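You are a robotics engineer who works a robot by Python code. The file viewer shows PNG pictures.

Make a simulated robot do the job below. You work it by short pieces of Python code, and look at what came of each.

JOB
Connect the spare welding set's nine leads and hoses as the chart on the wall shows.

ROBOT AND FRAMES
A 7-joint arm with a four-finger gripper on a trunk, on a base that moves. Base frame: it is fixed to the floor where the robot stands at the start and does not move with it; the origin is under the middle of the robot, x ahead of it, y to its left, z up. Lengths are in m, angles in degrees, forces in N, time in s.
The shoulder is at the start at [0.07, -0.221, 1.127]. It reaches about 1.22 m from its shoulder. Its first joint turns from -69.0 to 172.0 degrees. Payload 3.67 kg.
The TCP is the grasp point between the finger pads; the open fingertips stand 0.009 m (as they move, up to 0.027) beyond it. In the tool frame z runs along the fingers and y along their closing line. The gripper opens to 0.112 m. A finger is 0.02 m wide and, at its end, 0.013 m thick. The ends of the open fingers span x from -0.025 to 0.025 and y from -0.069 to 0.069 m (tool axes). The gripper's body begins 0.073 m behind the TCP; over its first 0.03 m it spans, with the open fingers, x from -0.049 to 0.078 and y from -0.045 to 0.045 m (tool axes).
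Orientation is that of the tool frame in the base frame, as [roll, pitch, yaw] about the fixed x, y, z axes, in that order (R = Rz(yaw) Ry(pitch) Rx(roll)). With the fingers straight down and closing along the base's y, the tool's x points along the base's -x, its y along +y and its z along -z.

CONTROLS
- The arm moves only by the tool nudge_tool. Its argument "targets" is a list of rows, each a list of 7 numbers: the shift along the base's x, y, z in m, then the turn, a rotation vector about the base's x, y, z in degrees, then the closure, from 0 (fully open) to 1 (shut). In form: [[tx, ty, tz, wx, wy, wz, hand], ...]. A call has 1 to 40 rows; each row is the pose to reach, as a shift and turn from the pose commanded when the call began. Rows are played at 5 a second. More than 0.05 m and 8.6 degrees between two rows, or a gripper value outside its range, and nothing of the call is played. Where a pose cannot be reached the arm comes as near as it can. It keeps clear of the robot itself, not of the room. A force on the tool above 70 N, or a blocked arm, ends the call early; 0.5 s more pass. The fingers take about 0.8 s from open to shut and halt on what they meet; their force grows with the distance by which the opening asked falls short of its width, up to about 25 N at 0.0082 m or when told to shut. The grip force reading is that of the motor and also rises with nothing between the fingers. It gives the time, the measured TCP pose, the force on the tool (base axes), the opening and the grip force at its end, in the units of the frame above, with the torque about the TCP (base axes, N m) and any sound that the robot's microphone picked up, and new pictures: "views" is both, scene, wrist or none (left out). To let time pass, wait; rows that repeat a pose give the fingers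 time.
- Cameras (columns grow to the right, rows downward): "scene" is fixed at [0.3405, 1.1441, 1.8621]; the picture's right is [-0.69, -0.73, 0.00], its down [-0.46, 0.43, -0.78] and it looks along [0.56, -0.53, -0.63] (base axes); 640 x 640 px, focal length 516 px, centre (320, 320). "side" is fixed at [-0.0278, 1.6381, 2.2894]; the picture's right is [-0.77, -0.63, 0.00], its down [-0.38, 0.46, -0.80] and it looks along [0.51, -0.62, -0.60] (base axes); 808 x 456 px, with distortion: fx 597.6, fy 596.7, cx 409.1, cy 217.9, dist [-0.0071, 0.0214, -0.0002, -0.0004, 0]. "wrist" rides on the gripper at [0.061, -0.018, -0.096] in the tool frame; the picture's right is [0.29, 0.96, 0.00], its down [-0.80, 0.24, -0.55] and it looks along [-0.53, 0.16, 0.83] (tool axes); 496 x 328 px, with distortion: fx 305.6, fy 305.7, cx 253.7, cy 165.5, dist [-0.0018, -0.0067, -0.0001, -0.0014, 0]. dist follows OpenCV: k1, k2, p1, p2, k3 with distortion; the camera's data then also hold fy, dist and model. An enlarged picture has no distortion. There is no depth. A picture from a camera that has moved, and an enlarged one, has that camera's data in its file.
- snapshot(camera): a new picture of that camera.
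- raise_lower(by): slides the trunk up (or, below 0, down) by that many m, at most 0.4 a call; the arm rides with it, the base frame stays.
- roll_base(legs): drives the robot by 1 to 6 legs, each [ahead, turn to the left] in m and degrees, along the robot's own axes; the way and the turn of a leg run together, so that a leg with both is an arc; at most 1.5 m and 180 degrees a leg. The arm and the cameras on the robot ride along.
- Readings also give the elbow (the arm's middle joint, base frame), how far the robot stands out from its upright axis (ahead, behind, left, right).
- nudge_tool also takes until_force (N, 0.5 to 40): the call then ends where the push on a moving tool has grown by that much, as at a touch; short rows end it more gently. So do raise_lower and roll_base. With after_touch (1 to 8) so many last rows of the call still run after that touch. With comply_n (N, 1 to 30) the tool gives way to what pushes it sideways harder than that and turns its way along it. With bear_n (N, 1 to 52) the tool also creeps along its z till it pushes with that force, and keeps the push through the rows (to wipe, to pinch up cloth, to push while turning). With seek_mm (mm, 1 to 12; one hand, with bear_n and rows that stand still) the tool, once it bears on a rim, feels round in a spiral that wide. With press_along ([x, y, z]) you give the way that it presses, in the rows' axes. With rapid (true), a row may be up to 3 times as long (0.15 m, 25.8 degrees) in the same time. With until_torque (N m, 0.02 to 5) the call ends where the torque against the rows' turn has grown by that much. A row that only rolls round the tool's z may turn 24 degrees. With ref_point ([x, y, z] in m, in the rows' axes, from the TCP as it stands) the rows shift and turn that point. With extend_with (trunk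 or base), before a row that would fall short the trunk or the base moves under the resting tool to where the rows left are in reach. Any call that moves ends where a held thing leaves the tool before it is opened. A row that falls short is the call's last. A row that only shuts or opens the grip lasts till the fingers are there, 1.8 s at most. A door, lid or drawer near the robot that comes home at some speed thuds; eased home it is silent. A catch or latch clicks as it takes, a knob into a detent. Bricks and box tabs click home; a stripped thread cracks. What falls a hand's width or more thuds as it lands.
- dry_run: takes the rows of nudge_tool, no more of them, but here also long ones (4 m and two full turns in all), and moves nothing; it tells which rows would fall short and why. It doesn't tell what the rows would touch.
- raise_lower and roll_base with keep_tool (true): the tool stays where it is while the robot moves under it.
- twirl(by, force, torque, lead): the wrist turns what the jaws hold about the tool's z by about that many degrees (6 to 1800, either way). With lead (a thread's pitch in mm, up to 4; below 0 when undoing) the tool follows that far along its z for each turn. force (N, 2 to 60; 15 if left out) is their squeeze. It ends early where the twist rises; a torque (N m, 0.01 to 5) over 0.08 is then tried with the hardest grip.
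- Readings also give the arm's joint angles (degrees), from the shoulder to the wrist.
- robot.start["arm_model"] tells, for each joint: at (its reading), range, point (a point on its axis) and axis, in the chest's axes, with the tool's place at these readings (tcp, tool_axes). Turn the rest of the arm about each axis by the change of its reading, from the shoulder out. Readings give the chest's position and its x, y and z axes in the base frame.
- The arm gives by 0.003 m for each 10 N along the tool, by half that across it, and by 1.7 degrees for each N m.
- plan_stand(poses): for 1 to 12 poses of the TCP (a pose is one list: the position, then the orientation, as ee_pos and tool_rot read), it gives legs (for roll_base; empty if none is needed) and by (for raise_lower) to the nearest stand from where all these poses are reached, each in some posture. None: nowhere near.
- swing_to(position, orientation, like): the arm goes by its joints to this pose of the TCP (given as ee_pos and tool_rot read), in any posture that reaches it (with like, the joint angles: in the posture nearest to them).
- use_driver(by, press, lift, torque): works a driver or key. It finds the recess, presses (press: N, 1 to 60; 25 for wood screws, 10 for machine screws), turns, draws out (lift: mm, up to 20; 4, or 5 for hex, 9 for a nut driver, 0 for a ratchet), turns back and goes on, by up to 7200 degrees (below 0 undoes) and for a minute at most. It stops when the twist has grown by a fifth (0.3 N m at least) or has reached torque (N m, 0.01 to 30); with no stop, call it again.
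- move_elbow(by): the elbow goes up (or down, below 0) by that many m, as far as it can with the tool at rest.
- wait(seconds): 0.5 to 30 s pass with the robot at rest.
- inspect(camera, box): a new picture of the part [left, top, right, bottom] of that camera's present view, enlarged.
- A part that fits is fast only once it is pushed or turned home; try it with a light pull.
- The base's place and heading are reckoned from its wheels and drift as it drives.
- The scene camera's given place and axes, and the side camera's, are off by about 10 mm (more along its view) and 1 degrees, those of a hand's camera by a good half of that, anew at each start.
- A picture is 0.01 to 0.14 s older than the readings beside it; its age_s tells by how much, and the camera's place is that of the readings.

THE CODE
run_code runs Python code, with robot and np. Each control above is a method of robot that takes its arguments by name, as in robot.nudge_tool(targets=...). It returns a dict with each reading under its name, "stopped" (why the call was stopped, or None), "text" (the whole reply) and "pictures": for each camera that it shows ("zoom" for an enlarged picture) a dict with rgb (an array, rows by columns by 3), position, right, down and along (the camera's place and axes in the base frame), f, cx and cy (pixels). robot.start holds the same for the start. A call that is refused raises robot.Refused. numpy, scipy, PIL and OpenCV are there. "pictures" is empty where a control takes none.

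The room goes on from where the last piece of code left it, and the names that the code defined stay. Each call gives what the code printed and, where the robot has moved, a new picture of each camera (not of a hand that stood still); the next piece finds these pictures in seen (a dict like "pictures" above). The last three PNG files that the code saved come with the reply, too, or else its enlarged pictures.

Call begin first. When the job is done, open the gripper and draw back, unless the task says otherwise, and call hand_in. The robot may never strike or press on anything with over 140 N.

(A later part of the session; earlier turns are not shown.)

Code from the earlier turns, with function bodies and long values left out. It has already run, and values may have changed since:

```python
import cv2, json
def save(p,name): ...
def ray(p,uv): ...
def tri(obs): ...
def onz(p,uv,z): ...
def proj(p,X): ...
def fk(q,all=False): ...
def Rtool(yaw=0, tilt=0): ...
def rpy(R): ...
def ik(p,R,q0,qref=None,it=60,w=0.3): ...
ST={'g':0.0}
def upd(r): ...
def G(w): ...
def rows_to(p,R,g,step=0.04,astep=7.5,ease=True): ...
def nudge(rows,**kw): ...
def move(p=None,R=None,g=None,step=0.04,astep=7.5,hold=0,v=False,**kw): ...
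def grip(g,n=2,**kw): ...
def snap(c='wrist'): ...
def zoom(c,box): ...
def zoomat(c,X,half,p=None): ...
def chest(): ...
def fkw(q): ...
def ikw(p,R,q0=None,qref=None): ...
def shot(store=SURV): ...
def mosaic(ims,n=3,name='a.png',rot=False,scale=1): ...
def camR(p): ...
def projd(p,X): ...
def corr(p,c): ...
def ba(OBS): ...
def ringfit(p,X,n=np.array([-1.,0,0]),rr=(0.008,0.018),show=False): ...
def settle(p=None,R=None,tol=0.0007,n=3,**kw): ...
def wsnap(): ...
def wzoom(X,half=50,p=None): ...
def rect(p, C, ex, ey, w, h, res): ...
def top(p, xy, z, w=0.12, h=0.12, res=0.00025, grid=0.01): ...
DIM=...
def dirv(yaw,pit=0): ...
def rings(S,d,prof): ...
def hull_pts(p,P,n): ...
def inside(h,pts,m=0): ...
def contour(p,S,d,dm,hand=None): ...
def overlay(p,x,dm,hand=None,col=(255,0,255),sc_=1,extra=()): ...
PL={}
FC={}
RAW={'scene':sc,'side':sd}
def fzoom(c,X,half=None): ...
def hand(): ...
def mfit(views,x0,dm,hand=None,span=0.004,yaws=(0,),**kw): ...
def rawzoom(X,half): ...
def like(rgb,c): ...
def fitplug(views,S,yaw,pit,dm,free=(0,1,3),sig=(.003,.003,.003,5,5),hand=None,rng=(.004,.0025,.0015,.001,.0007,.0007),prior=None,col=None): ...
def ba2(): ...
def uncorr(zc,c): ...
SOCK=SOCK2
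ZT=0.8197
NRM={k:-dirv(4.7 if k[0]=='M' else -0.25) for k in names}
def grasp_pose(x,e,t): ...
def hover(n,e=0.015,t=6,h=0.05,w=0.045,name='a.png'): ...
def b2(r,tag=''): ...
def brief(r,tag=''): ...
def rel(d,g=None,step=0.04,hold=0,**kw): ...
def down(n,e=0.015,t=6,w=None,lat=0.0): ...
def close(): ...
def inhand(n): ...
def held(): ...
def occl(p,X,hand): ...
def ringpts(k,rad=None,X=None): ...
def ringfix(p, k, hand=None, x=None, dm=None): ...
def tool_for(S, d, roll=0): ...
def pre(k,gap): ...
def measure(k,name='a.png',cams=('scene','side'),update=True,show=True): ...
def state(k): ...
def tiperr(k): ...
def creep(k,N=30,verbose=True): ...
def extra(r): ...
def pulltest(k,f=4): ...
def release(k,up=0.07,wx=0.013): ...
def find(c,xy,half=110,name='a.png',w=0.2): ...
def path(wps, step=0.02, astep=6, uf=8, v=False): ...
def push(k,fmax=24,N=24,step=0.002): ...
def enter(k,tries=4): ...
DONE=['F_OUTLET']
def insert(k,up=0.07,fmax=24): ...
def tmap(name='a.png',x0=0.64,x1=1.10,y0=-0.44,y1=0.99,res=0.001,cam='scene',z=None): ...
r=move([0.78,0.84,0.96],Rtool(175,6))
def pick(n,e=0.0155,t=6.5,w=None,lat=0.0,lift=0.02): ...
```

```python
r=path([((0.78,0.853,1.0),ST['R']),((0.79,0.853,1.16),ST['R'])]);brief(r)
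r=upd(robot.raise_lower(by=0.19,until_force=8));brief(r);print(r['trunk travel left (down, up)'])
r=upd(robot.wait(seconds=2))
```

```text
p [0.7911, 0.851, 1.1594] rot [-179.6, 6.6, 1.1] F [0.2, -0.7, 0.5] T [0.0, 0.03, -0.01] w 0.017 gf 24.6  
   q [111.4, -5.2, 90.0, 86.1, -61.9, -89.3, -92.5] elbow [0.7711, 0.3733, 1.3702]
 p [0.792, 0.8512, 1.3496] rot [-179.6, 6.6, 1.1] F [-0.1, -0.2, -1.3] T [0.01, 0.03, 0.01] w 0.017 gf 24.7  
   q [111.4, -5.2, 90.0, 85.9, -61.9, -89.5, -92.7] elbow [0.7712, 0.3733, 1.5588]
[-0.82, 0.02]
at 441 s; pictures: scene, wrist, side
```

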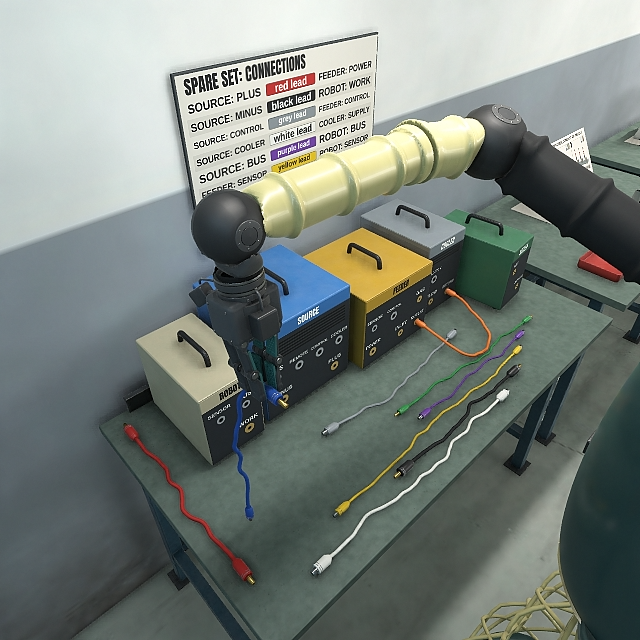

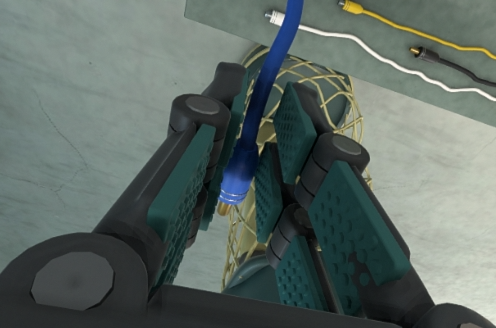

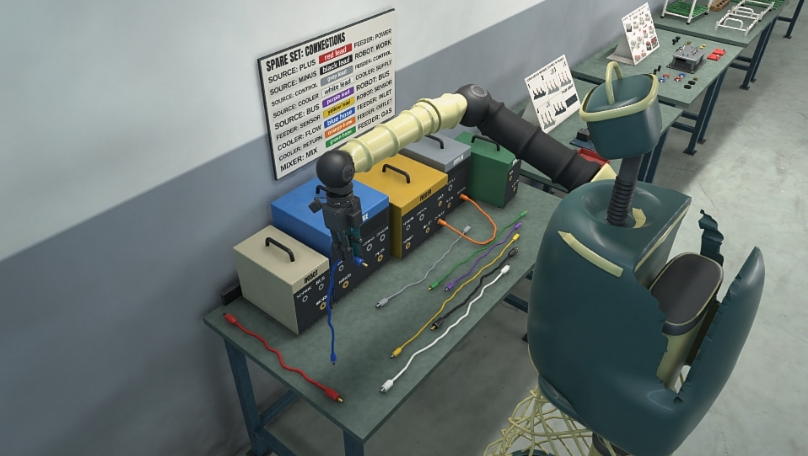

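```python
SC=corr(RAW['scene'],FC['scene']);SD=corr(RAW['side'],FC['side'])
def ony(p,uv,y):
    o,d=ray(p,uv);return o+d*(y-o[1])/d[1]
print(ony(SC,(251,520),0.85),ony(SD,(334,364),0.85),tri([(SC,(251,520)),(SD,(334,364))]))
r=path([((0.83,0.74,1.36),Rtool(120,6.5)),((0.90,0.56,1.36),Rtool(30,6.5)),((0.955,0.40,1.36),Rtool(-40,6.5)),((0.97,0.30,1.36),Rtool(-85,6.5))],v=True)
r=upd(robot.wait(seconds=3))
```

```text
[0.8843 0.85   0.8473] [0.8843 0.85   0.8488] (array([0.8827, 0.8511, 0.8508]), [np.float64(0.0002894930540410966), np.float64(0.00028949305404071384)])
 p [0.8278, 0.7396, 1.3589] rot [-179.9, 6.4, -59.9] F [-0.4, -0.6, -0.7] T [0.04, 0.04, 0.0] w 0.017 gf 24.9  
   q [119.2, 8.3, 81.3, 97.0, -57.8, -78.0, -38.3] elbow [0.7442, 0.2511, 1.618]
 p [0.901, 0.5608, 1.3596] rot [179.9, 6.4, -150.0] F [-0.1, -0.1, -1.7] T [0.01, -0.03, 0.01] w 0.017 gf 25.1  
   q [133.3, 20.6, 61.3, 104.6, -56.1, -67.6, 36.5] elbow [0.6593, 0.1408, 1.7017]
 p [0.9533, 0.398, 1.3614] rot [-179.9, 6.6, 140.1] F [0.2, -0.1, -0.7] T [-0.04, -0.04, -0.03] w 0.017 gf 24.7  
   q [142.5, 23.4, 42.2, 101.9, -51.3, -67.2, 88.3] elbow [0.5984, 0.109, 1.7415]
 p [0.971, 0.3007, 1.3586] rot [179.9, 6.3, 94.7] F [-0.4, -0.3, -0.7] T [-0.05, -0.01, -0.03] w 0.017 gf 25.0  
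   q [146.2, 23.0, 29.8, 98.2, -44.3, -67.6, 119.5] elbow [0.5787, 0.108, 1.7582]
at 470 s; pictures: scene, wrist, side
```

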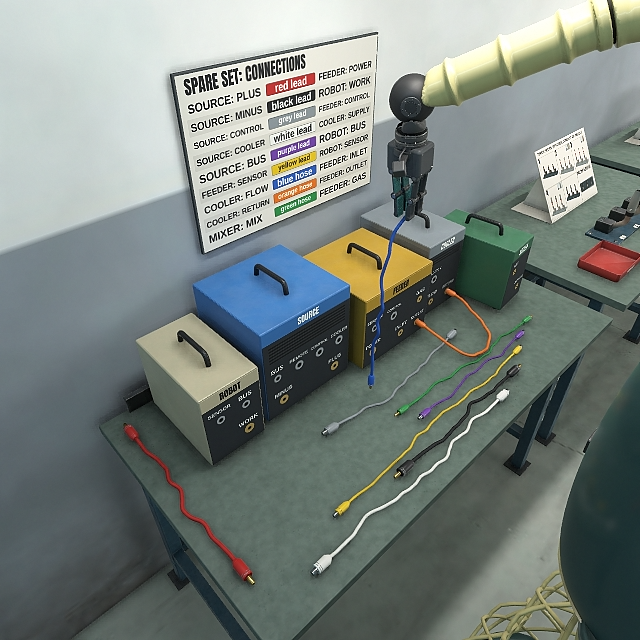

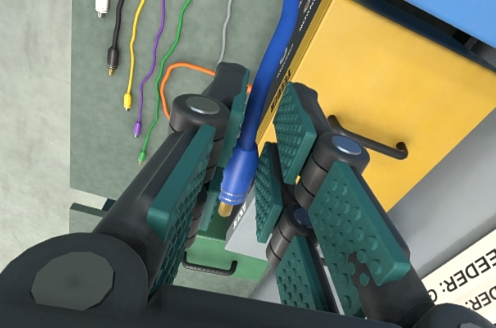

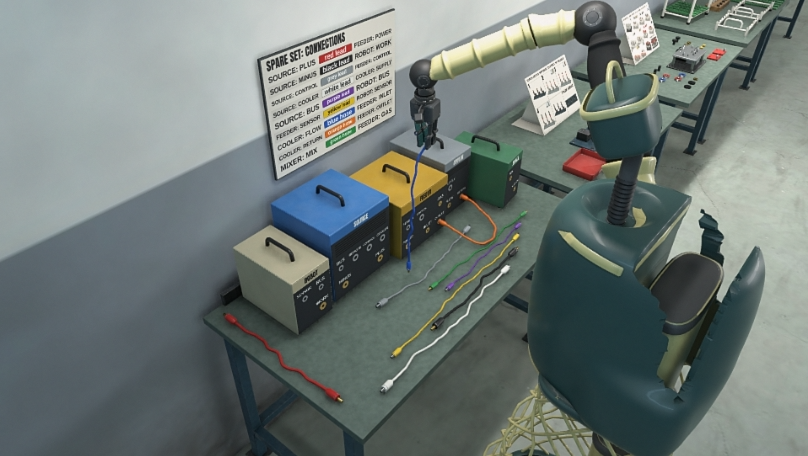

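```python
R=Rtool(-85,6.5)
r=path([((0.975,0.285,1.325),R),((0.975,0.22,1.29),R),((0.975,0.14,1.23),R),((0.97,0.06,1.15),R),((0.96,0.01,1.08),Rtool(-75,6.5))]);b2(r)
r=upd(robot.raise_lower(by=-0.18,keep_tool=True));brief(r)
r=path([((0.96,-0.01,1.0),Rtool(-45,6.5)),((0.97,-0.015,0.95),Rtool(0,6.5))]);brief(r)
p,R=pre('C_FLOW',0.012);r=path([(p,R)]);r=settle(p,R);b2(r)
x=measure('C_FLOW')
```

```text
p [0.9617, 0.0102, 1.08] rot [-180.0, 6.5, 105.0] F [0.0, -0.2, -0.5] T [-0.02, -0.03, 0.04] w 0.017 gf 24.8  
 p [0.9601, 0.0108, 1.081] rot [179.8, 6.4, 105.0] F [-0.3, -1.4, -0.3] T [-0.02, -0.01, 0.02] w 0.017 gf 24.4  
   q [145.7, 43.4, 16.2, 95.7, -58.8, -63.9, 93.4] elbow [0.5217, -0.0509, 1.4933]
 p [0.9703, -0.0166, 0.9511] rot [179.8, 6.4, 179.9] F [0.7, -0.4, -0.4] T [-0.02, -0.04, 0.02] w 0.017 gf 25.0  
   q [132.6, 55.1, 25.6, 94.9, -69.1, -56.8, 19.7] elbow [0.5219, -0.1227, 1.3767]
 p [1.0024, -0.0139, 0.8979] rot [-179.8, 6.7, 179.8] F [0.3, -0.8, -1.2] T [0.02, -0.01, -0.03] w 0.017 gf 24.8  
  ring [-0.  -0.3  2. ] 34;  ring [0.  1.2 0.6] 52;  ring [0.  1.2 1.1] 42;
  plug [ 1.0451 -0.0157  0.8772 -0.5202  0.1265] vs held [-0.0007 -0.0016  0.0004 -0.2968  0.1283] q 0.97 [63, 62, 57] | tip gap 13.7 side -1.3 up 1.6 mm yaw -0.3 pitch 0.1
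  local [-0.04   -0.0016  0.0256] [-0.9934 -0.0052  0.1145]
at 505 s; pictures: scene, wrist, side, a.png
```

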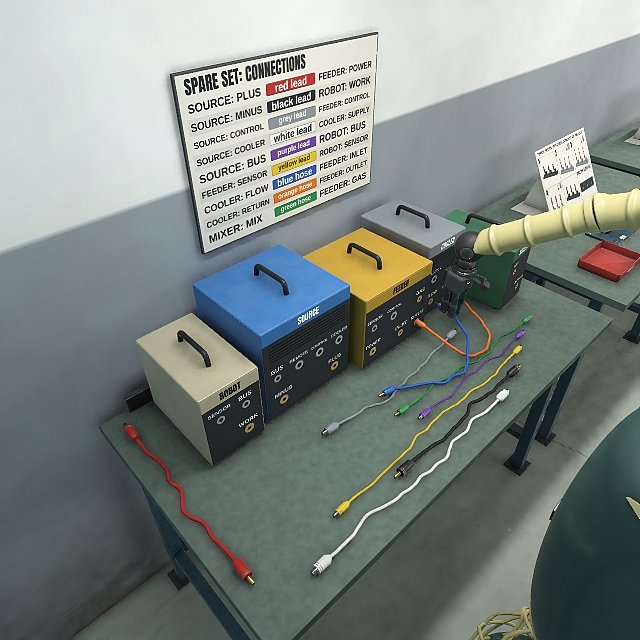

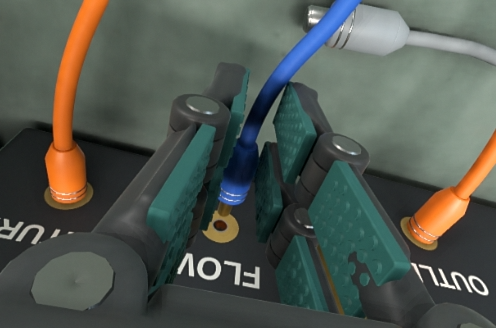

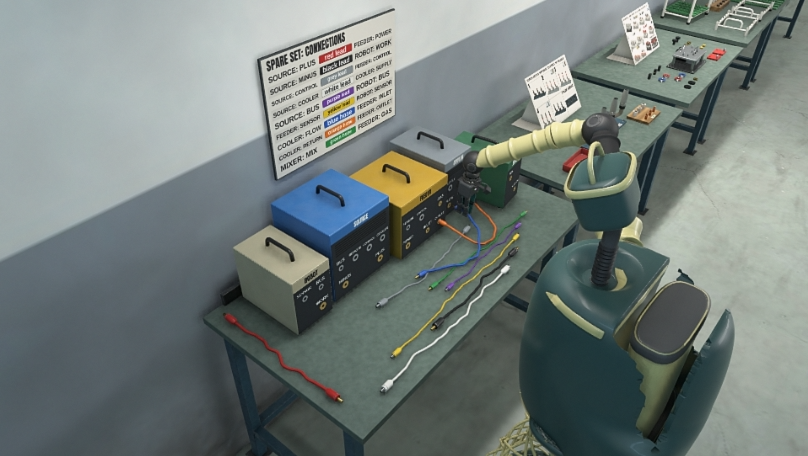

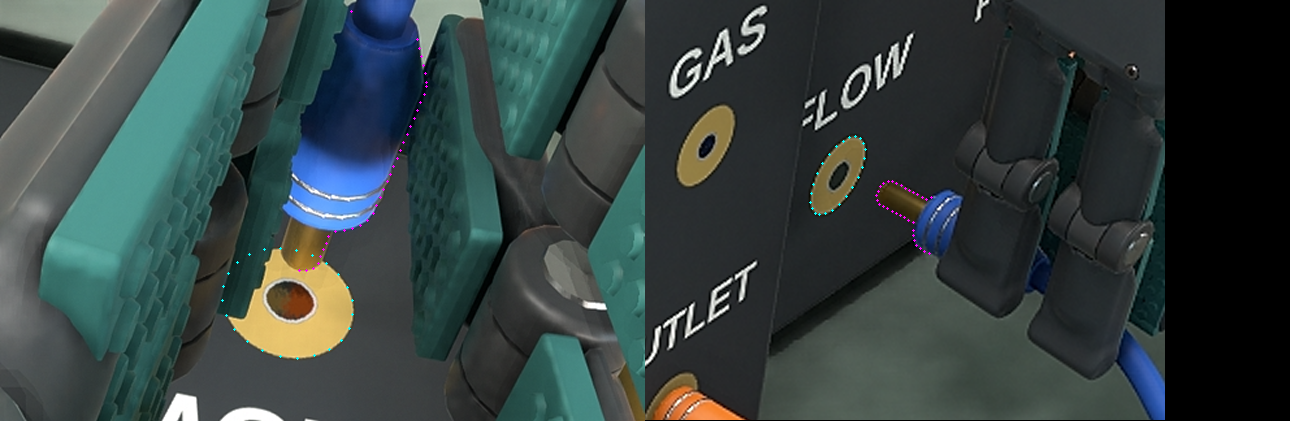

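```python
if insert('C_FLOW'):
    r=move([0.94,0.0,1.02],Rtool(0,0));r=move([0.90,0.33,0.96],Rtool(0,0),0,hold=2)
    z=find('blue',(0.94,0.34))
```

```text
ring [0.  0.5 1.2] 44;  ring [0.  1.1 0.6] 50;  ring [0.  1.3 0.9] 36;
  plug [ 1.0531 -0.0142  0.8757  0.4807  0.2886] vs held [-0.0003  0.0014  0.0001  0.7123  0.5615] q 0.94 [83, 62, 59] | tip gap 5.7 side 0.5 up 0.1 mm yaw 0.7 pitch 0.3
  local [-0.0397 -0.0001  0.0255] [-0.9945  0.0072  0.1047]
2.2(1.9,-0.6)F0 3.1(0.1,-0.7)F-0 1.3(0.1,-0.7)F1 -0.6(1.7,1.2)F0 -0.7(-0.7,1.2)F-1 -2.0(-0.4,0.5)F-1 -3.0(1.4,-0.9)F-4
push 10.9(0.6,-0.3)F(-4,3,1) 10.7(0.4,-0.5)F(-6,0,1) 5.7(0.9,-1.1)F(-5,2,0) 5.5(1.4,-1.2)F(-6,1,-1) 4.9(1.1,-0.5)F(-10,1,0) 4.8(1.4,0.6)F(-13,0,1) 0.5(0.5,-0.5)F(-12,-1,1){'heard': 'snap'} -1.6(1.1,-1.3)F(-13,2,-0) -1.6(1.0,-1.2)F(-15,1,1)
  ring [0.  0.5 0.1] 26;  ring None 0;  ring None 0;
  plug [ 1.0754 -0.015   0.8755 -1.2509  2.0927] vs held [-0.0009 -0.0014  0.0012 -1.742   2.2035] q 0.9 [52, 15, 14] | tip gap -16.6 side -0.7 up 0.5 mm yaw -1.0 pitch 2.1
pull -1.6 F-7 | -1.7 F-3 | -1.6 F1 | -1.7 F3 | -1.6 F6
released p [1.0081, -0.0141, 0.9711] rot [-179.7, 6.5, -179.9] F [0.9, 0.7, -0.7] T [0.0, -0.04, 0.0] w 0.0302 gf 0.1  
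done ['F_OUTLET', 'C_RETURN', 'C_FLOW']
at 537 s; pictures: scene, wrist, side, b.png, a.png
```

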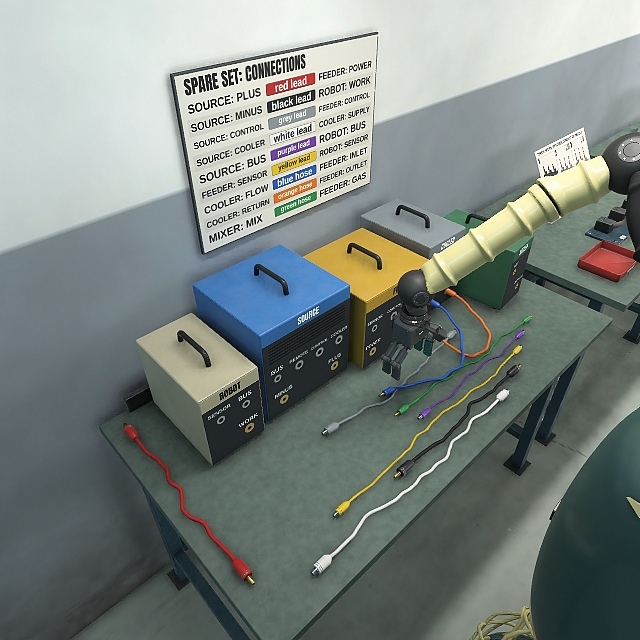

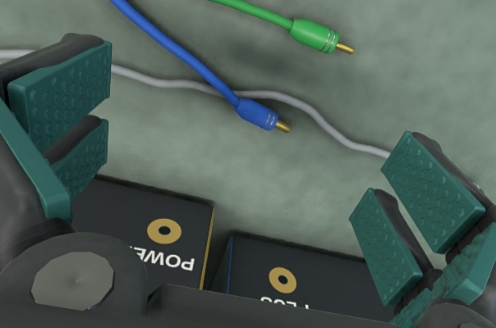

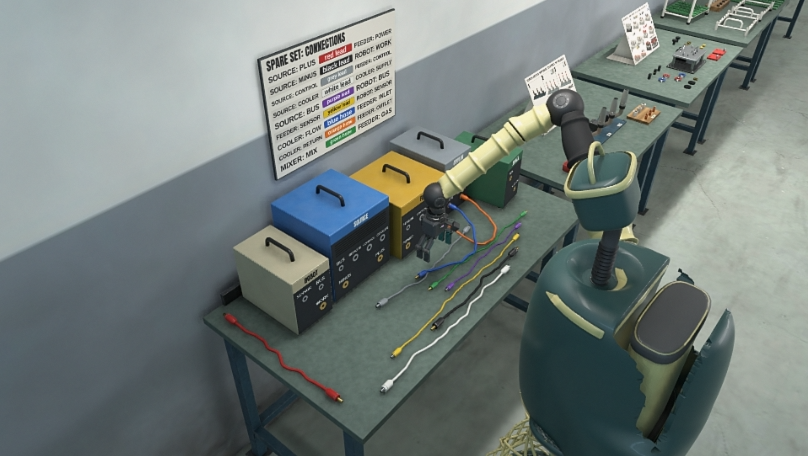

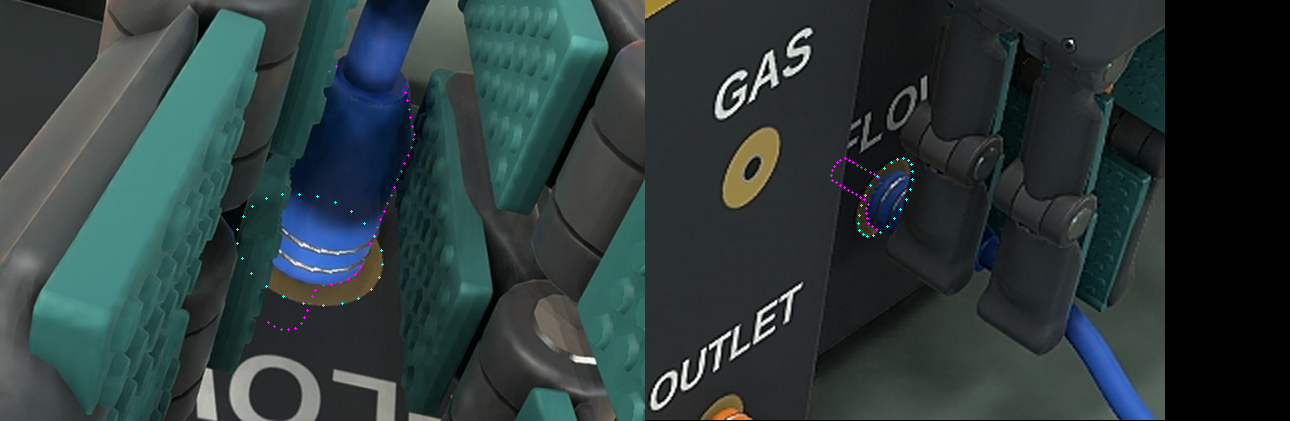

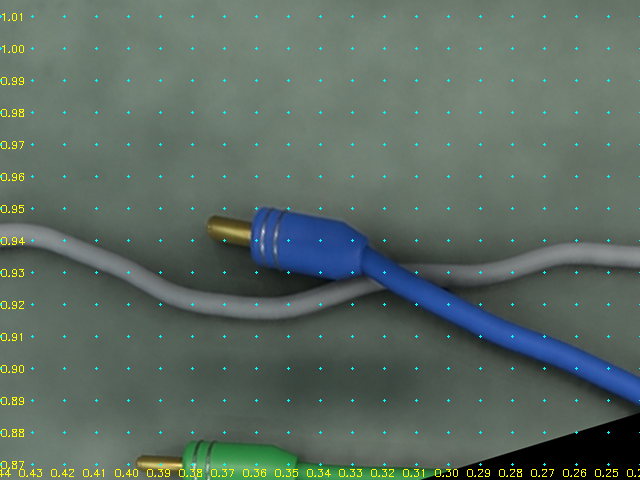

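```python
r=move([0.975,0.425,0.90],Rtool(90,0),1.0);r=settle([0.975,0.425,0.865],Rtool(90,0))
r=move([0.975,0.425,0.8495],step=0.003,until_force=3,hold=1);b2(r)
r=rel([-0.07,0,0],step=0.005,until_force=4);b2(r)
r=rel([0.005,0,0.07],step=0.02)
r=move([0.89,0.33,0.96],Rtool(0,0),0,hold=2)
z=find('blue',(0.92,0.34))
```

```text
p [0.9755, 0.4247, 0.8505] rot [-179.8, -0.1, -90.3] F [1.3, -0.1, -0.1] T [0.02, 0.0, -0.01] w 0.0002 gf 19.6  
 p [0.9322, 0.4245, 0.8514] rot [-179.9, -0.1, -90.3] F [-0.6, 0.2, 1.3] T [0.01, 0.04, 0.03] w 0.0002 gf 19.3 STOP:stopped in row 11: the force on the tool changed by as much as was ask
at 550 s; pictures: scene, wrist, side, a.png
```

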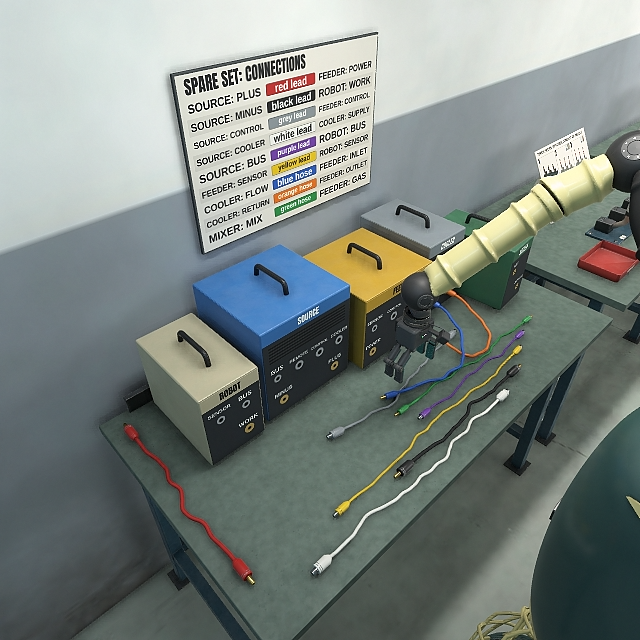

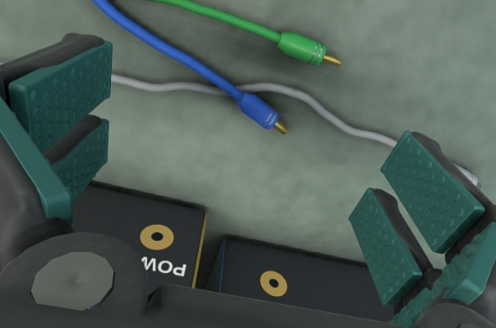

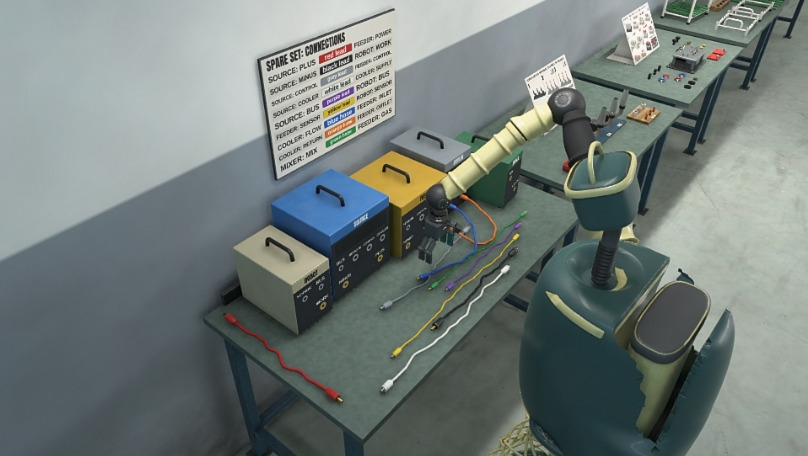

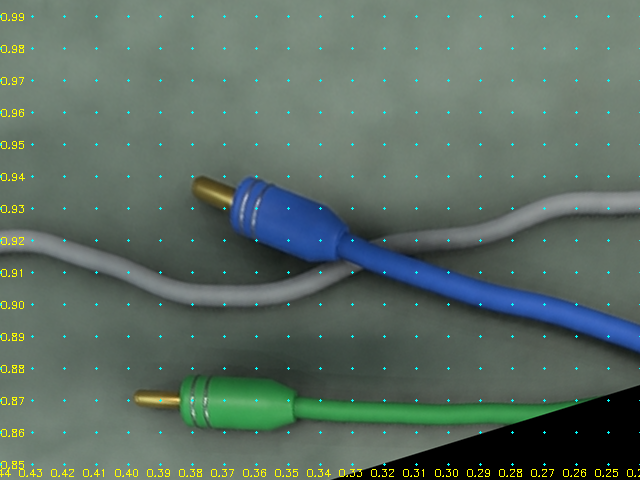

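```python
x,ql,nn=mfit([ST['z']],np.array([0.932,0.364,0.8284,68,0]),DIM['blue'],col='blue');print(x,ql,nn);PL['blueF']=x
x=hover('blueF',e=-0.036,t=0)
r=down('blueF',e=-0.036,t=0,w=0.026)
print(ST['p'])
if ST['p'][2]<0.8545:
    r=close()
    r=rel([0,0,0.02],step=0.005)
    r=path([((1.0,0.365,0.87),Rtool(72,0))]);r=move([1.0,0.365,0.848],step=0.003,until_force=3,hold=1);b2(r)
    r=grip(G(0.024),3);b2(r);r=grip(G(0.034),3)
    r=rel([-0.005,0,0.06],step=0.01);r=move([0.96,0.34,0.94],Rtool(60,0),G(0.06),hold=4)
    z=find('blue',(0.97,0.34),name='b.png')
```

```text
[ 0.9313  0.3644  0.8284 67.8909  0.    ] 0.9621110006264045 [158]
fit [ 0.9312  0.363   0.8284 66.3504  0.    ] change [-0.0001 -0.0013  0.     -1.5404  0.    ] 0.94 [154] q [118.2  30.3  43.8 107.4 -72.6 -55.   -8.8]
 p [0.9338, 0.3729, 0.8549] rot [179.8, -0.4, -113.9] F [-1.0, -0.2, 1.5] T [-0.03, 0.05, 0.01] w 0.0263 gf 0.1 STOP:stopped in row 7: the force on the tool changed by as much as was aske 
   q [115.0, 29.0, 42.2, 106.2, -74.6, -52.4, -6.1] elbow [0.7105, 0.0565, 1.3614]
[0.9338 0.3729 0.8549]
at 558 s; pictures: scene, wrist, side, a.png
```

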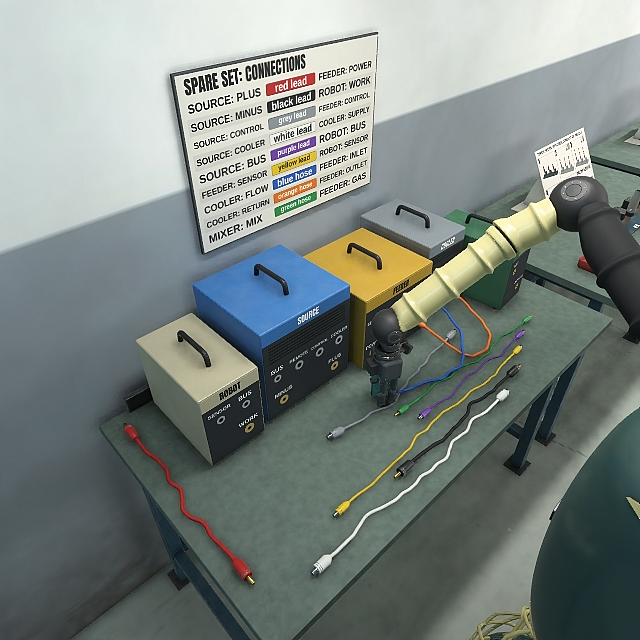

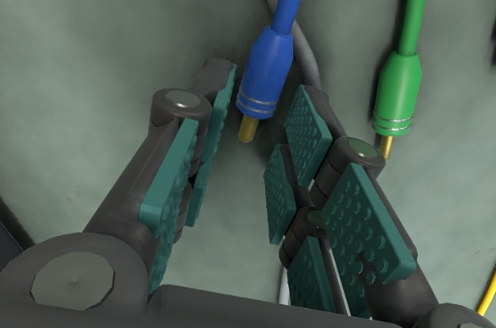

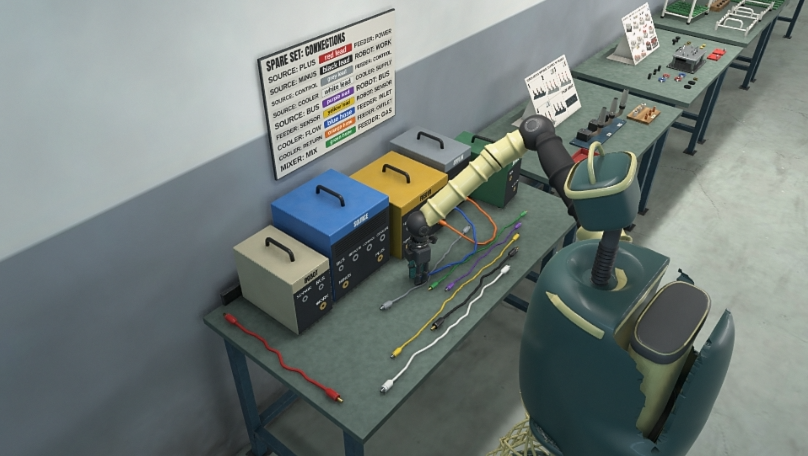

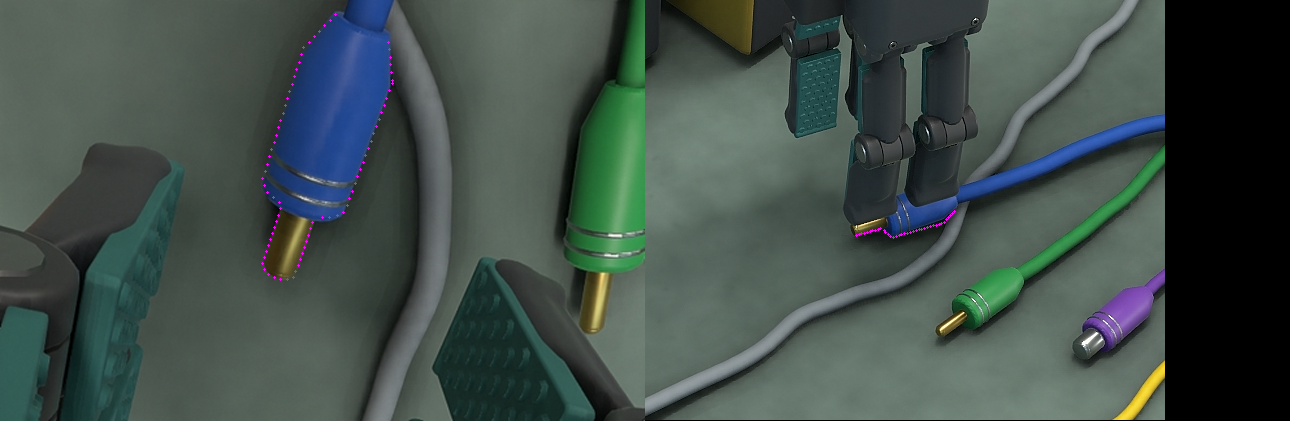

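```python
r=rel([0,0,0.0007]);r=rel([0.008,-0.0035,0],step=0.002,hold=1);b2(r)
r=rel([0,0,-0.009],step=0.0012,until_force=2.5);b2(r)
if ST['p'][2]<0.853:
    r=close()
    r=rel([0,0,0.02],step=0.005)
    r=path([((1.0,0.365,0.87),Rtool(68,0))]);r=move([1.0,0.365,0.848],step=0.003,until_force=3,hold=1);b2(r)
    r=grip(G(0.024),3);b2(r);r=grip(G(0.034),3)
    r=rel([-0.005,0,0.06],step=0.01);r=move([0.95,0.33,0.94],Rtool(60,0),G(0.06),hold=4)
    z=find('blue',(0.97,0.34),name='b.png')
```

```text
p [0.9432, 0.3698, 0.854] rot [179.8, -0.3, -113.8] F [-0.5, 0.3, 0.3] T [-0.01, 0.04, 0.0] w 0.0263 gf 0.4  
 p [0.9429, 0.3698, 0.8539] rot [179.7, -0.4, -113.9] F [-0.3, 0.3, 0.9] T [0.01, 0.03, -0.02] w 0.0263 gf 0.0 STOP:stopped in row 3: the force on the tool changed by as much as was aske
at 560 s; pictures: scene, wrist, side
```

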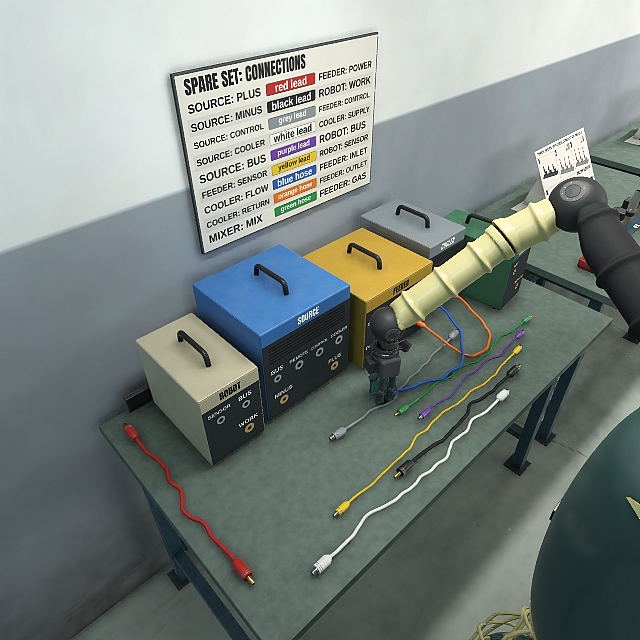

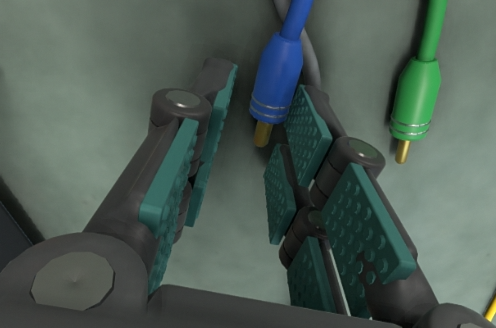

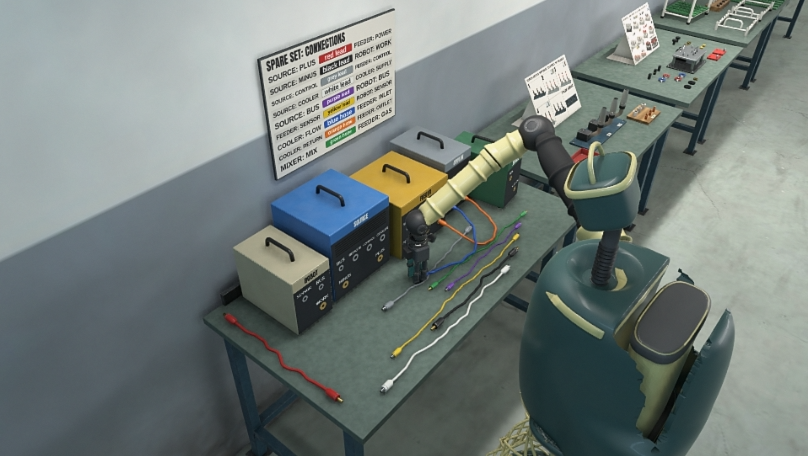

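```python
r=rel([0,0,0.003],hold=1);b2(r);r=rel([0.016,-0.007,0],step=0.003,hold=1);b2(r)
r=rel([0,0,-0.012],step=0.0012,until_force=2.5);b2(r)
save(snap('wrist'),'a.png')
if ST['p'][2]<0.853:
    r=close()
    r=rel([0,0,0.02],step=0.005)
    r=path([((1.0,0.365,0.87),Rtool(68,0))]);r=move([1.0,0.365,0.848],step=0.003,until_force=3,hold=1);b2(r)
    r=grip(G(0.024),3);b2(r);r=grip(G(0.034),3)
    r=rel([-0.005,0,0.06],step=0.01);r=move([0.95,0.33,0.94],Rtool(60,0),G(0.06),hold=4)
    z=find('blue',(0.97,0.34),name='b.png')
```

```text
p [0.9423, 0.3694, 0.8567] rot [179.8, -0.3, -114.0] F [0.1, -0.3, -0.9] T [-0.01, -0.02, -0.01] w 0.0263 gf 0.0  
 p [0.9592, 0.3634, 0.8555] rot [179.8, -0.3, -114.0] F [-0.1, -0.1, 0.1] T [-0.02, 0.05, 0.0] w 0.0263 gf 0.2  
 p [0.9587, 0.3628, 0.8473] rot [179.9, -0.3, -114.0] F [-0.1, 0.5, 1.1] T [-0.01, -0.01, 0.02] w 0.0263 gf 0.7 STOP:stopped in row 11: the force on the tool changed by as much as was ask 
closed p [0.9588, 0.3625, 0.8469] rot [179.9, -0.3, -114.0] F [-0.01, 0.28, -0.16] T [-0.02, 0.02, -0.05] w 0.0164 gf 24.7  
 p [0.9965, 0.365, 0.8458] rot [-179.9, -0.1, -111.9] F [-0.1, 0.5, 1.4] T [-0.01, -0.02, -0.02] w 0.0164 gf 25.1 STOP:stopped in row 9: the force on the tool changed by as much as was aske 
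   q [111.9, 27.2, 43.5, 96.5, -70.9, -54.1, -15.5] elbow [0.7274, 0.0763, 1.3427]
 p [0.9965, 0.365, 0.8458] rot [-179.9, -0.1, -111.9] F [-0.1, 0.5, 1.4] T [-0.01, -0.02, -0.02] w 0.0164 gf 25.1 STOP:stopped in row 9: the force on the tool changed by as much as was aske 
 p [0.997, 0.3652, 0.8473] rot [180.0, -0.1, -111.9] F [0.01, 0.07, 1.56] T [0.04, -0.04, 0.0] w 0.0244 gf 0.5
at 578 s; pictures: scene, wrist, side, a.png, b.png
```

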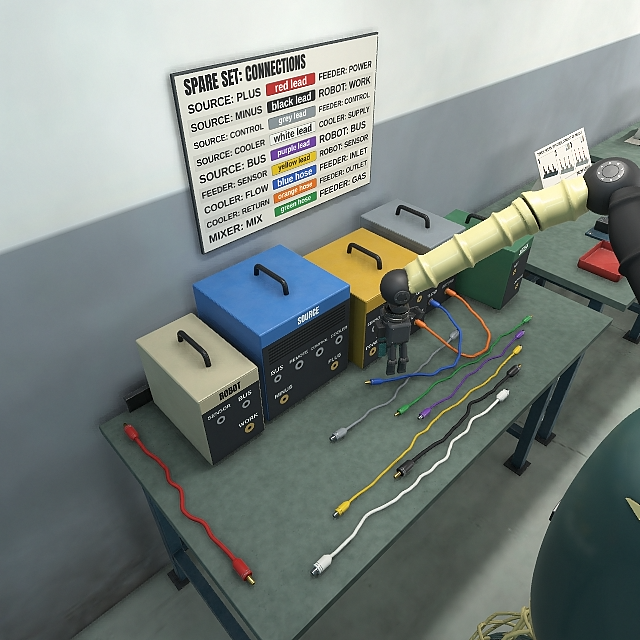

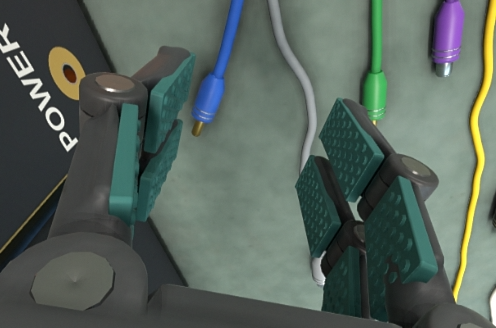

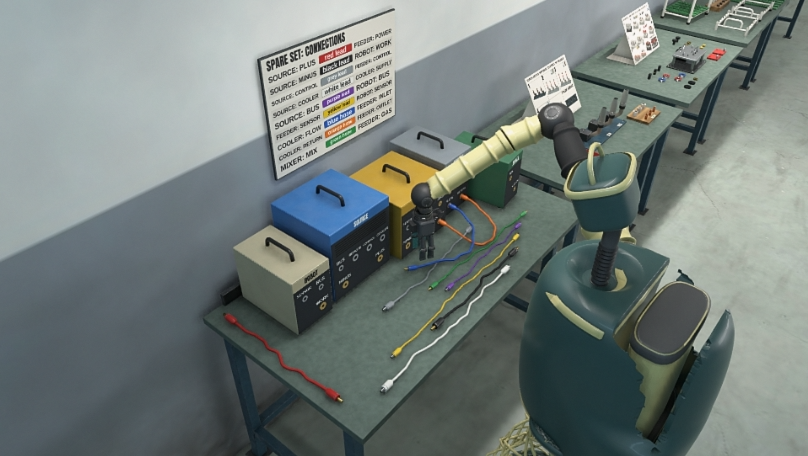

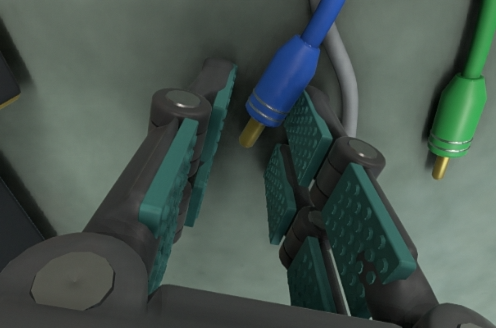

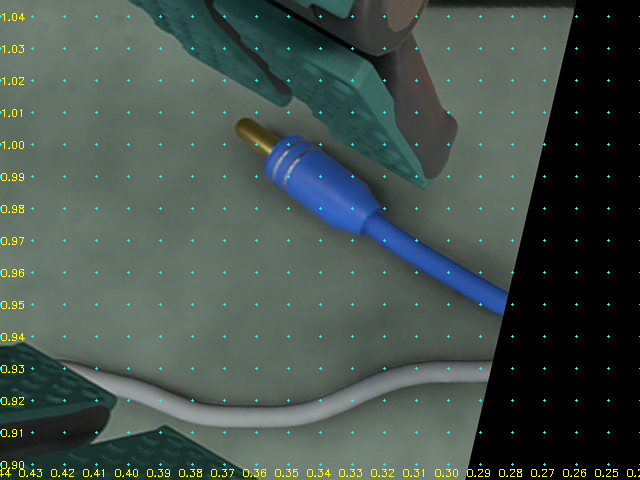

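```python
x,ql,nn=mfit([ST['z']],np.array([0.995,0.352,0.8284,55,0]),DIM['blue'],col='blue',hand=hand());print(x,ql,nn);PL['blueF']=x
x=hover('blueF',t=6.5,w=0.04)
def approach(k,via=()):
    p,R=pre(k,0.012);r=path(list(via)+[(p,R)])
    if r['stopped']:return False
    r=settle(p,R,n=2);brief(r);x=measure(k,name='c.png');return True
if pick('blueF',w=0.027):
    approach('F_INLET',[((0.96,0.30,0.91),Rtool(45,6.5)),((0.95,0.21,0.91),Rtool(10,6.5))])
```

```text
[ 0.9962  0.3516  0.8284 53.165   0.    ] 0.9564613057923486 [153]
fit [ 0.9967  0.3542  0.8284 53.3576  0.    ] change [0.0004 0.0025 0.     0.1926 0.    ] 0.93 [142] q [119.1  35.6  40.9 104.6 -71.2 -49.6  -2.7]
touch p [0.9702, 0.3192, 0.8501] rot [180.0, 6.4, -126.9] F [0.5, -0.4, 1.9] T [-0.01, -0.01, 0.0] w 0.0271 gf 0.9 STOP:stopped in row 8: the force on the tool changed by as much as was aske 
rest p [0.9701, 0.3192, 0.8501] rot [180.0, 6.4, -126.9] F [0.14, -0.6, 0.8] T [-0.02, 0.01, 0.0] w 0.0271 gf 0.1  
off [-0.0009 -0.0004 -0.0001]
closed p [0.9698, 0.3193, 0.85] rot [-180.0, 6.7, -126.4] F [-0.48, 0.32, 0.45] T [-0.03, 0.01, 0.03] w 0.0162 gf 25.0  
local [-0.0412 -0.0009  0.0266] [-0.9932 -0.0042  0.1167]
lifted p [0.9706, 0.32, 0.8699] rot [-180.0, 6.7, -126.4] F [-0.6, 0.5, -0.7] T [-0.03, 0.0, -0.04] w 0.0162 gf 25.4  
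 p [0.971, 0.1736, 0.8975] rot [179.9, 6.8, 179.5] F [-0.4, -0.1, 0.1] T [0.0, -0.01, 0.02] w 0.0162 gf 25.3  
   q [126.6, 41.0, 27.9, 104.3, -72.6, -46.2, 41.8] elbow [0.6174, -0.035, 1.4031]
  ring [0.  0.7 0.4] 41;  ring [0.  0.5 0.1] 49;  ring [0.  0.9 0.3] 36;
  plug [ 1.0127  0.1726  0.8762 -0.761   0.3587] vs held [-0.0023 -0.0006  0.0002 -0.2727  0.2587] q 0.94 [66, 57, 55] | tip gap 14.4 side -1.0 up 0.8 mm yaw -0.5 pitch 0.4
  local [-0.0389 -0.0006  0.0261] [-0.9937 -0.0048  0.1122]
at 599 s; pictures: scene, wrist, side, a.png, c.png
```

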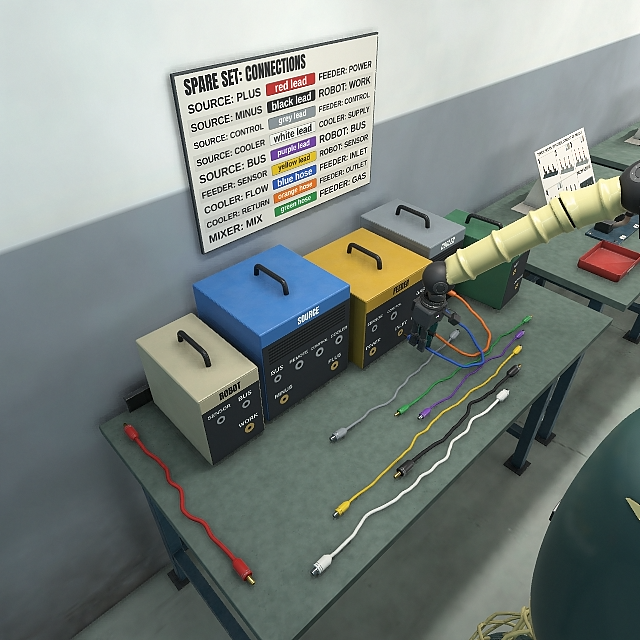

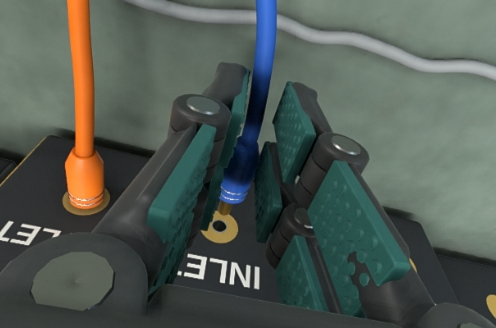

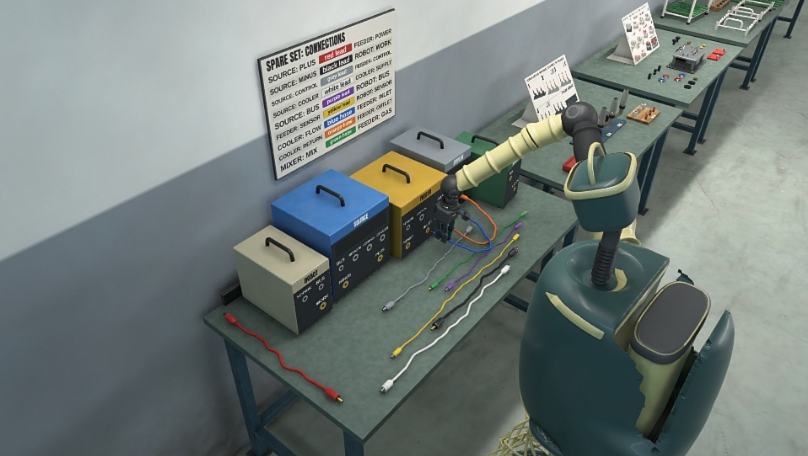

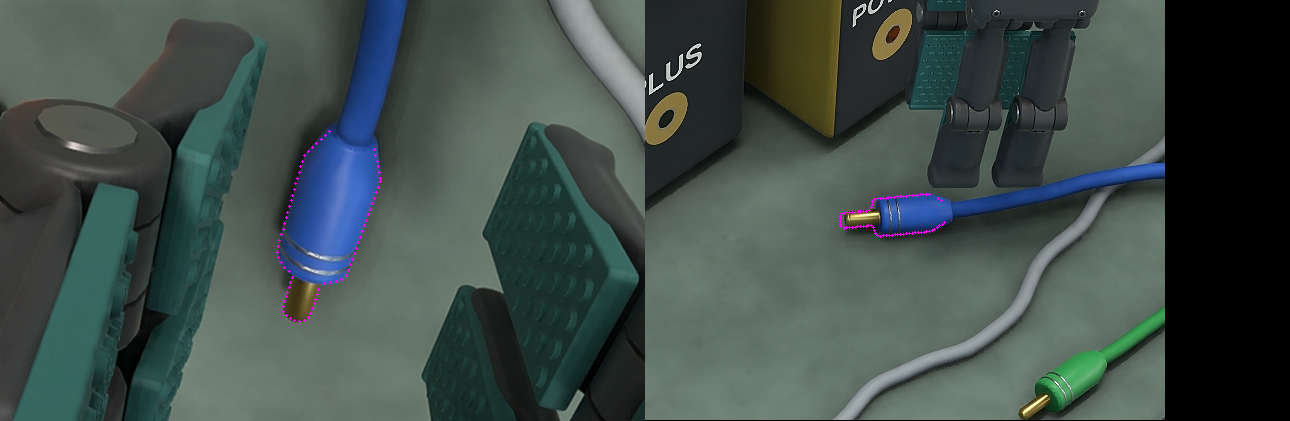

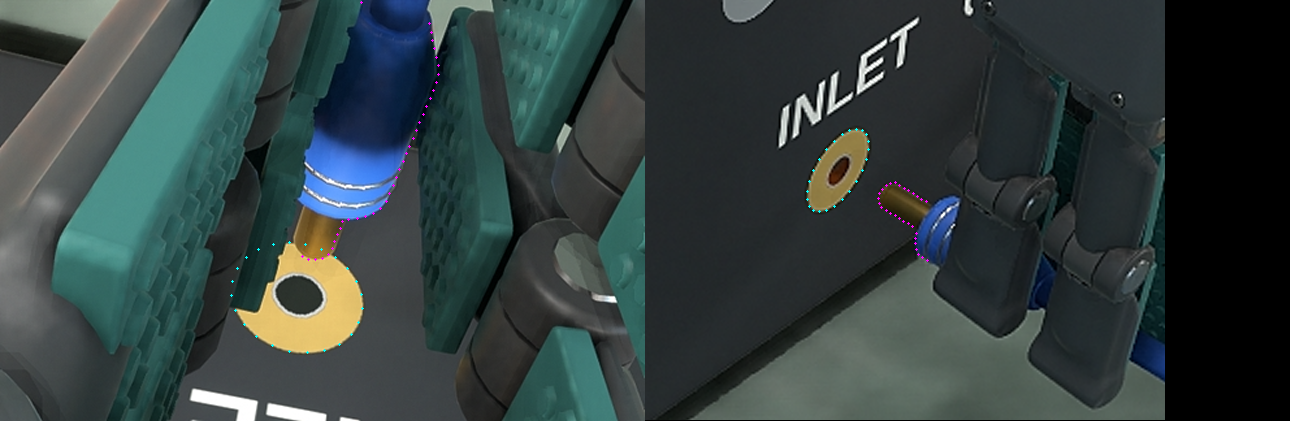

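```python
if insert('F_INLET'):
    r=move([0.92,0.2,1.04],Rtool(0,0));r=move([0.85,0.7,1.0],Rtool(90,0),G(0.045));r=move([0.84,0.90,0.96],Rtool(175,7));brief(r)
    x=hover('redN',t=7,e=0.017)
    pick('redN',t=7,e=0.017)
```

```text
ring [ 0.   0.2 -0.3] 40;  ring [0.  0.5 0.1] 48;  ring [0.  0.5 0.3] 40;
  plug [ 1.0221  0.1741  0.8761  0.0138 -0.2772] vs held [ 0.0009  0.0006  0.0004  0.1972 -0.4369] q 0.93 [75, 60, 57] | tip gap 5.0 side 0.8 up 0.6 mm yaw 0.3 pitch -0.3
  local [-0.0398 -0.      0.0258] [-0.9928 -0.0013  0.1197]
2.0(0.6,0.7)F-1 2.0(0.7,0.9)F0 0.6(0.5,-0.9)F0 0.5(0.5,-0.8)F1 1.0(-0.1,0.8)F0 0.9(1.0,-0.3)F-0 0.9(0.2,1.2)F0 0.5(-0.9,1.0)F-1 0.0(2.3,1.1)F1 -1.2(-1.0,-0.9)F0 -2.7(0.3,0.6)F-2 -3.3(0.1,-0.1)F-0S
push 11.4(0.8,0.4)F(-3,1,-1) 10.4(0.7,-0.8)F(-4,1,0) 8.5(0.1,-0.6)F(-4,1,0) 4.7(0.8,0.2)F(-5,1,1) 5.2(-0.1,-0.8)F(-8,1,2) 4.7(-0.1,-0.8)F(-10,0,0) 3.7(1.4,-1.8)F(-15,2,0) 3.4(1.4,-2.1)F(-16,1,1) 1.3(1.9,-2.0)F(-13,2,1){'heard': 'snap'} -0.8(1.4,-1.6)F(-13,1,1) -0.9(1.5,-1.5)F(-15,2,-1)
  ring [0.  0.6 1. ] 25;  ring None 0;  ring None 0;
  plug [ 1.0433  0.173   0.8749 -0.171  -0.6338] vs held [-0.0007 -0.0018  0.001  -0.7087  0.9437] q 0.94 [48, 21, 19] | tip gap -16.2 side -0.3 up -0.7 mm yaw 0.1 pitch -0.6
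pull -0.9 F-10 | -1.0 F-4 | -0.9 F-2 | -1.0 F2 | -0.9 F6
released p [0.9767, 0.1732, 0.97] rot [179.8, 6.3, -179.5] F [-0.2, 0.2, 0.2] T [-0.02, 0.01, 0.04] w 0.0303 gf 0.1  
done ['F_OUTLET', 'C_RETURN', 'C_FLOW', 'F_INLET']
 p [0.8391, 0.9005, 0.9632] rot [179.7, 7.2, -4.7] F [0.9, -0.2, 0.2] T [0.05, 0.01, -0.03] w 0.0445 gf 0.0  
   q [102.6, -13.0, 75.0, 77.3, -66.2, -76.3, -93.0] elbow [0.7833, 0.4365, 1.29]
fit [  0.7982   0.9236   0.8307 179.5854   0.    ] change [-0.0017  0.0006  0.     -0.0408  0.    ] 0.98 [148] q [ 97.9 -16.6  72.2  72.1 -68.8 -74.4 -98.4]
touch p [0.8436, 0.9227, 0.8501] rot [179.8, 6.8, -0.6] F [-0.1, -0.5, 1.4] T [0.03, -0.01, 0.02] w 0.0349 gf 0.1 STOP:stopped in row 8: the force on the tool changed by as much as was aske 
rest p [0.8436, 0.9227, 0.8501] rot [179.8, 6.8, -0.6] F [0.36, -0.17, 1.08] T [0.02, -0.02, -0.02] w 0.0349 gf 0.0  
off [ 0.0007 -0.0006 -0.0002]
closed p [0.8436, 0.9227, 0.8502] rot [179.8, 6.8, -0.6] F [-0.17, -0.43, 0.78] T [-0.02, 0.01, -0.02] w 0.0222 gf 24.9  
local [-0.0428 -0.0005  0.0247] [-0.993   0.0028  0.1184]
lifted p [0.8436, 0.9234, 0.8699] rot [179.8, 6.8, -0.6] F [1.2, 0.5, -0.3] T [-0.01, -0.05, 0.03] w 0.0222 gf 24.4
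at 654 s; pictures: scene, wrist, side, b.png, a.png
```

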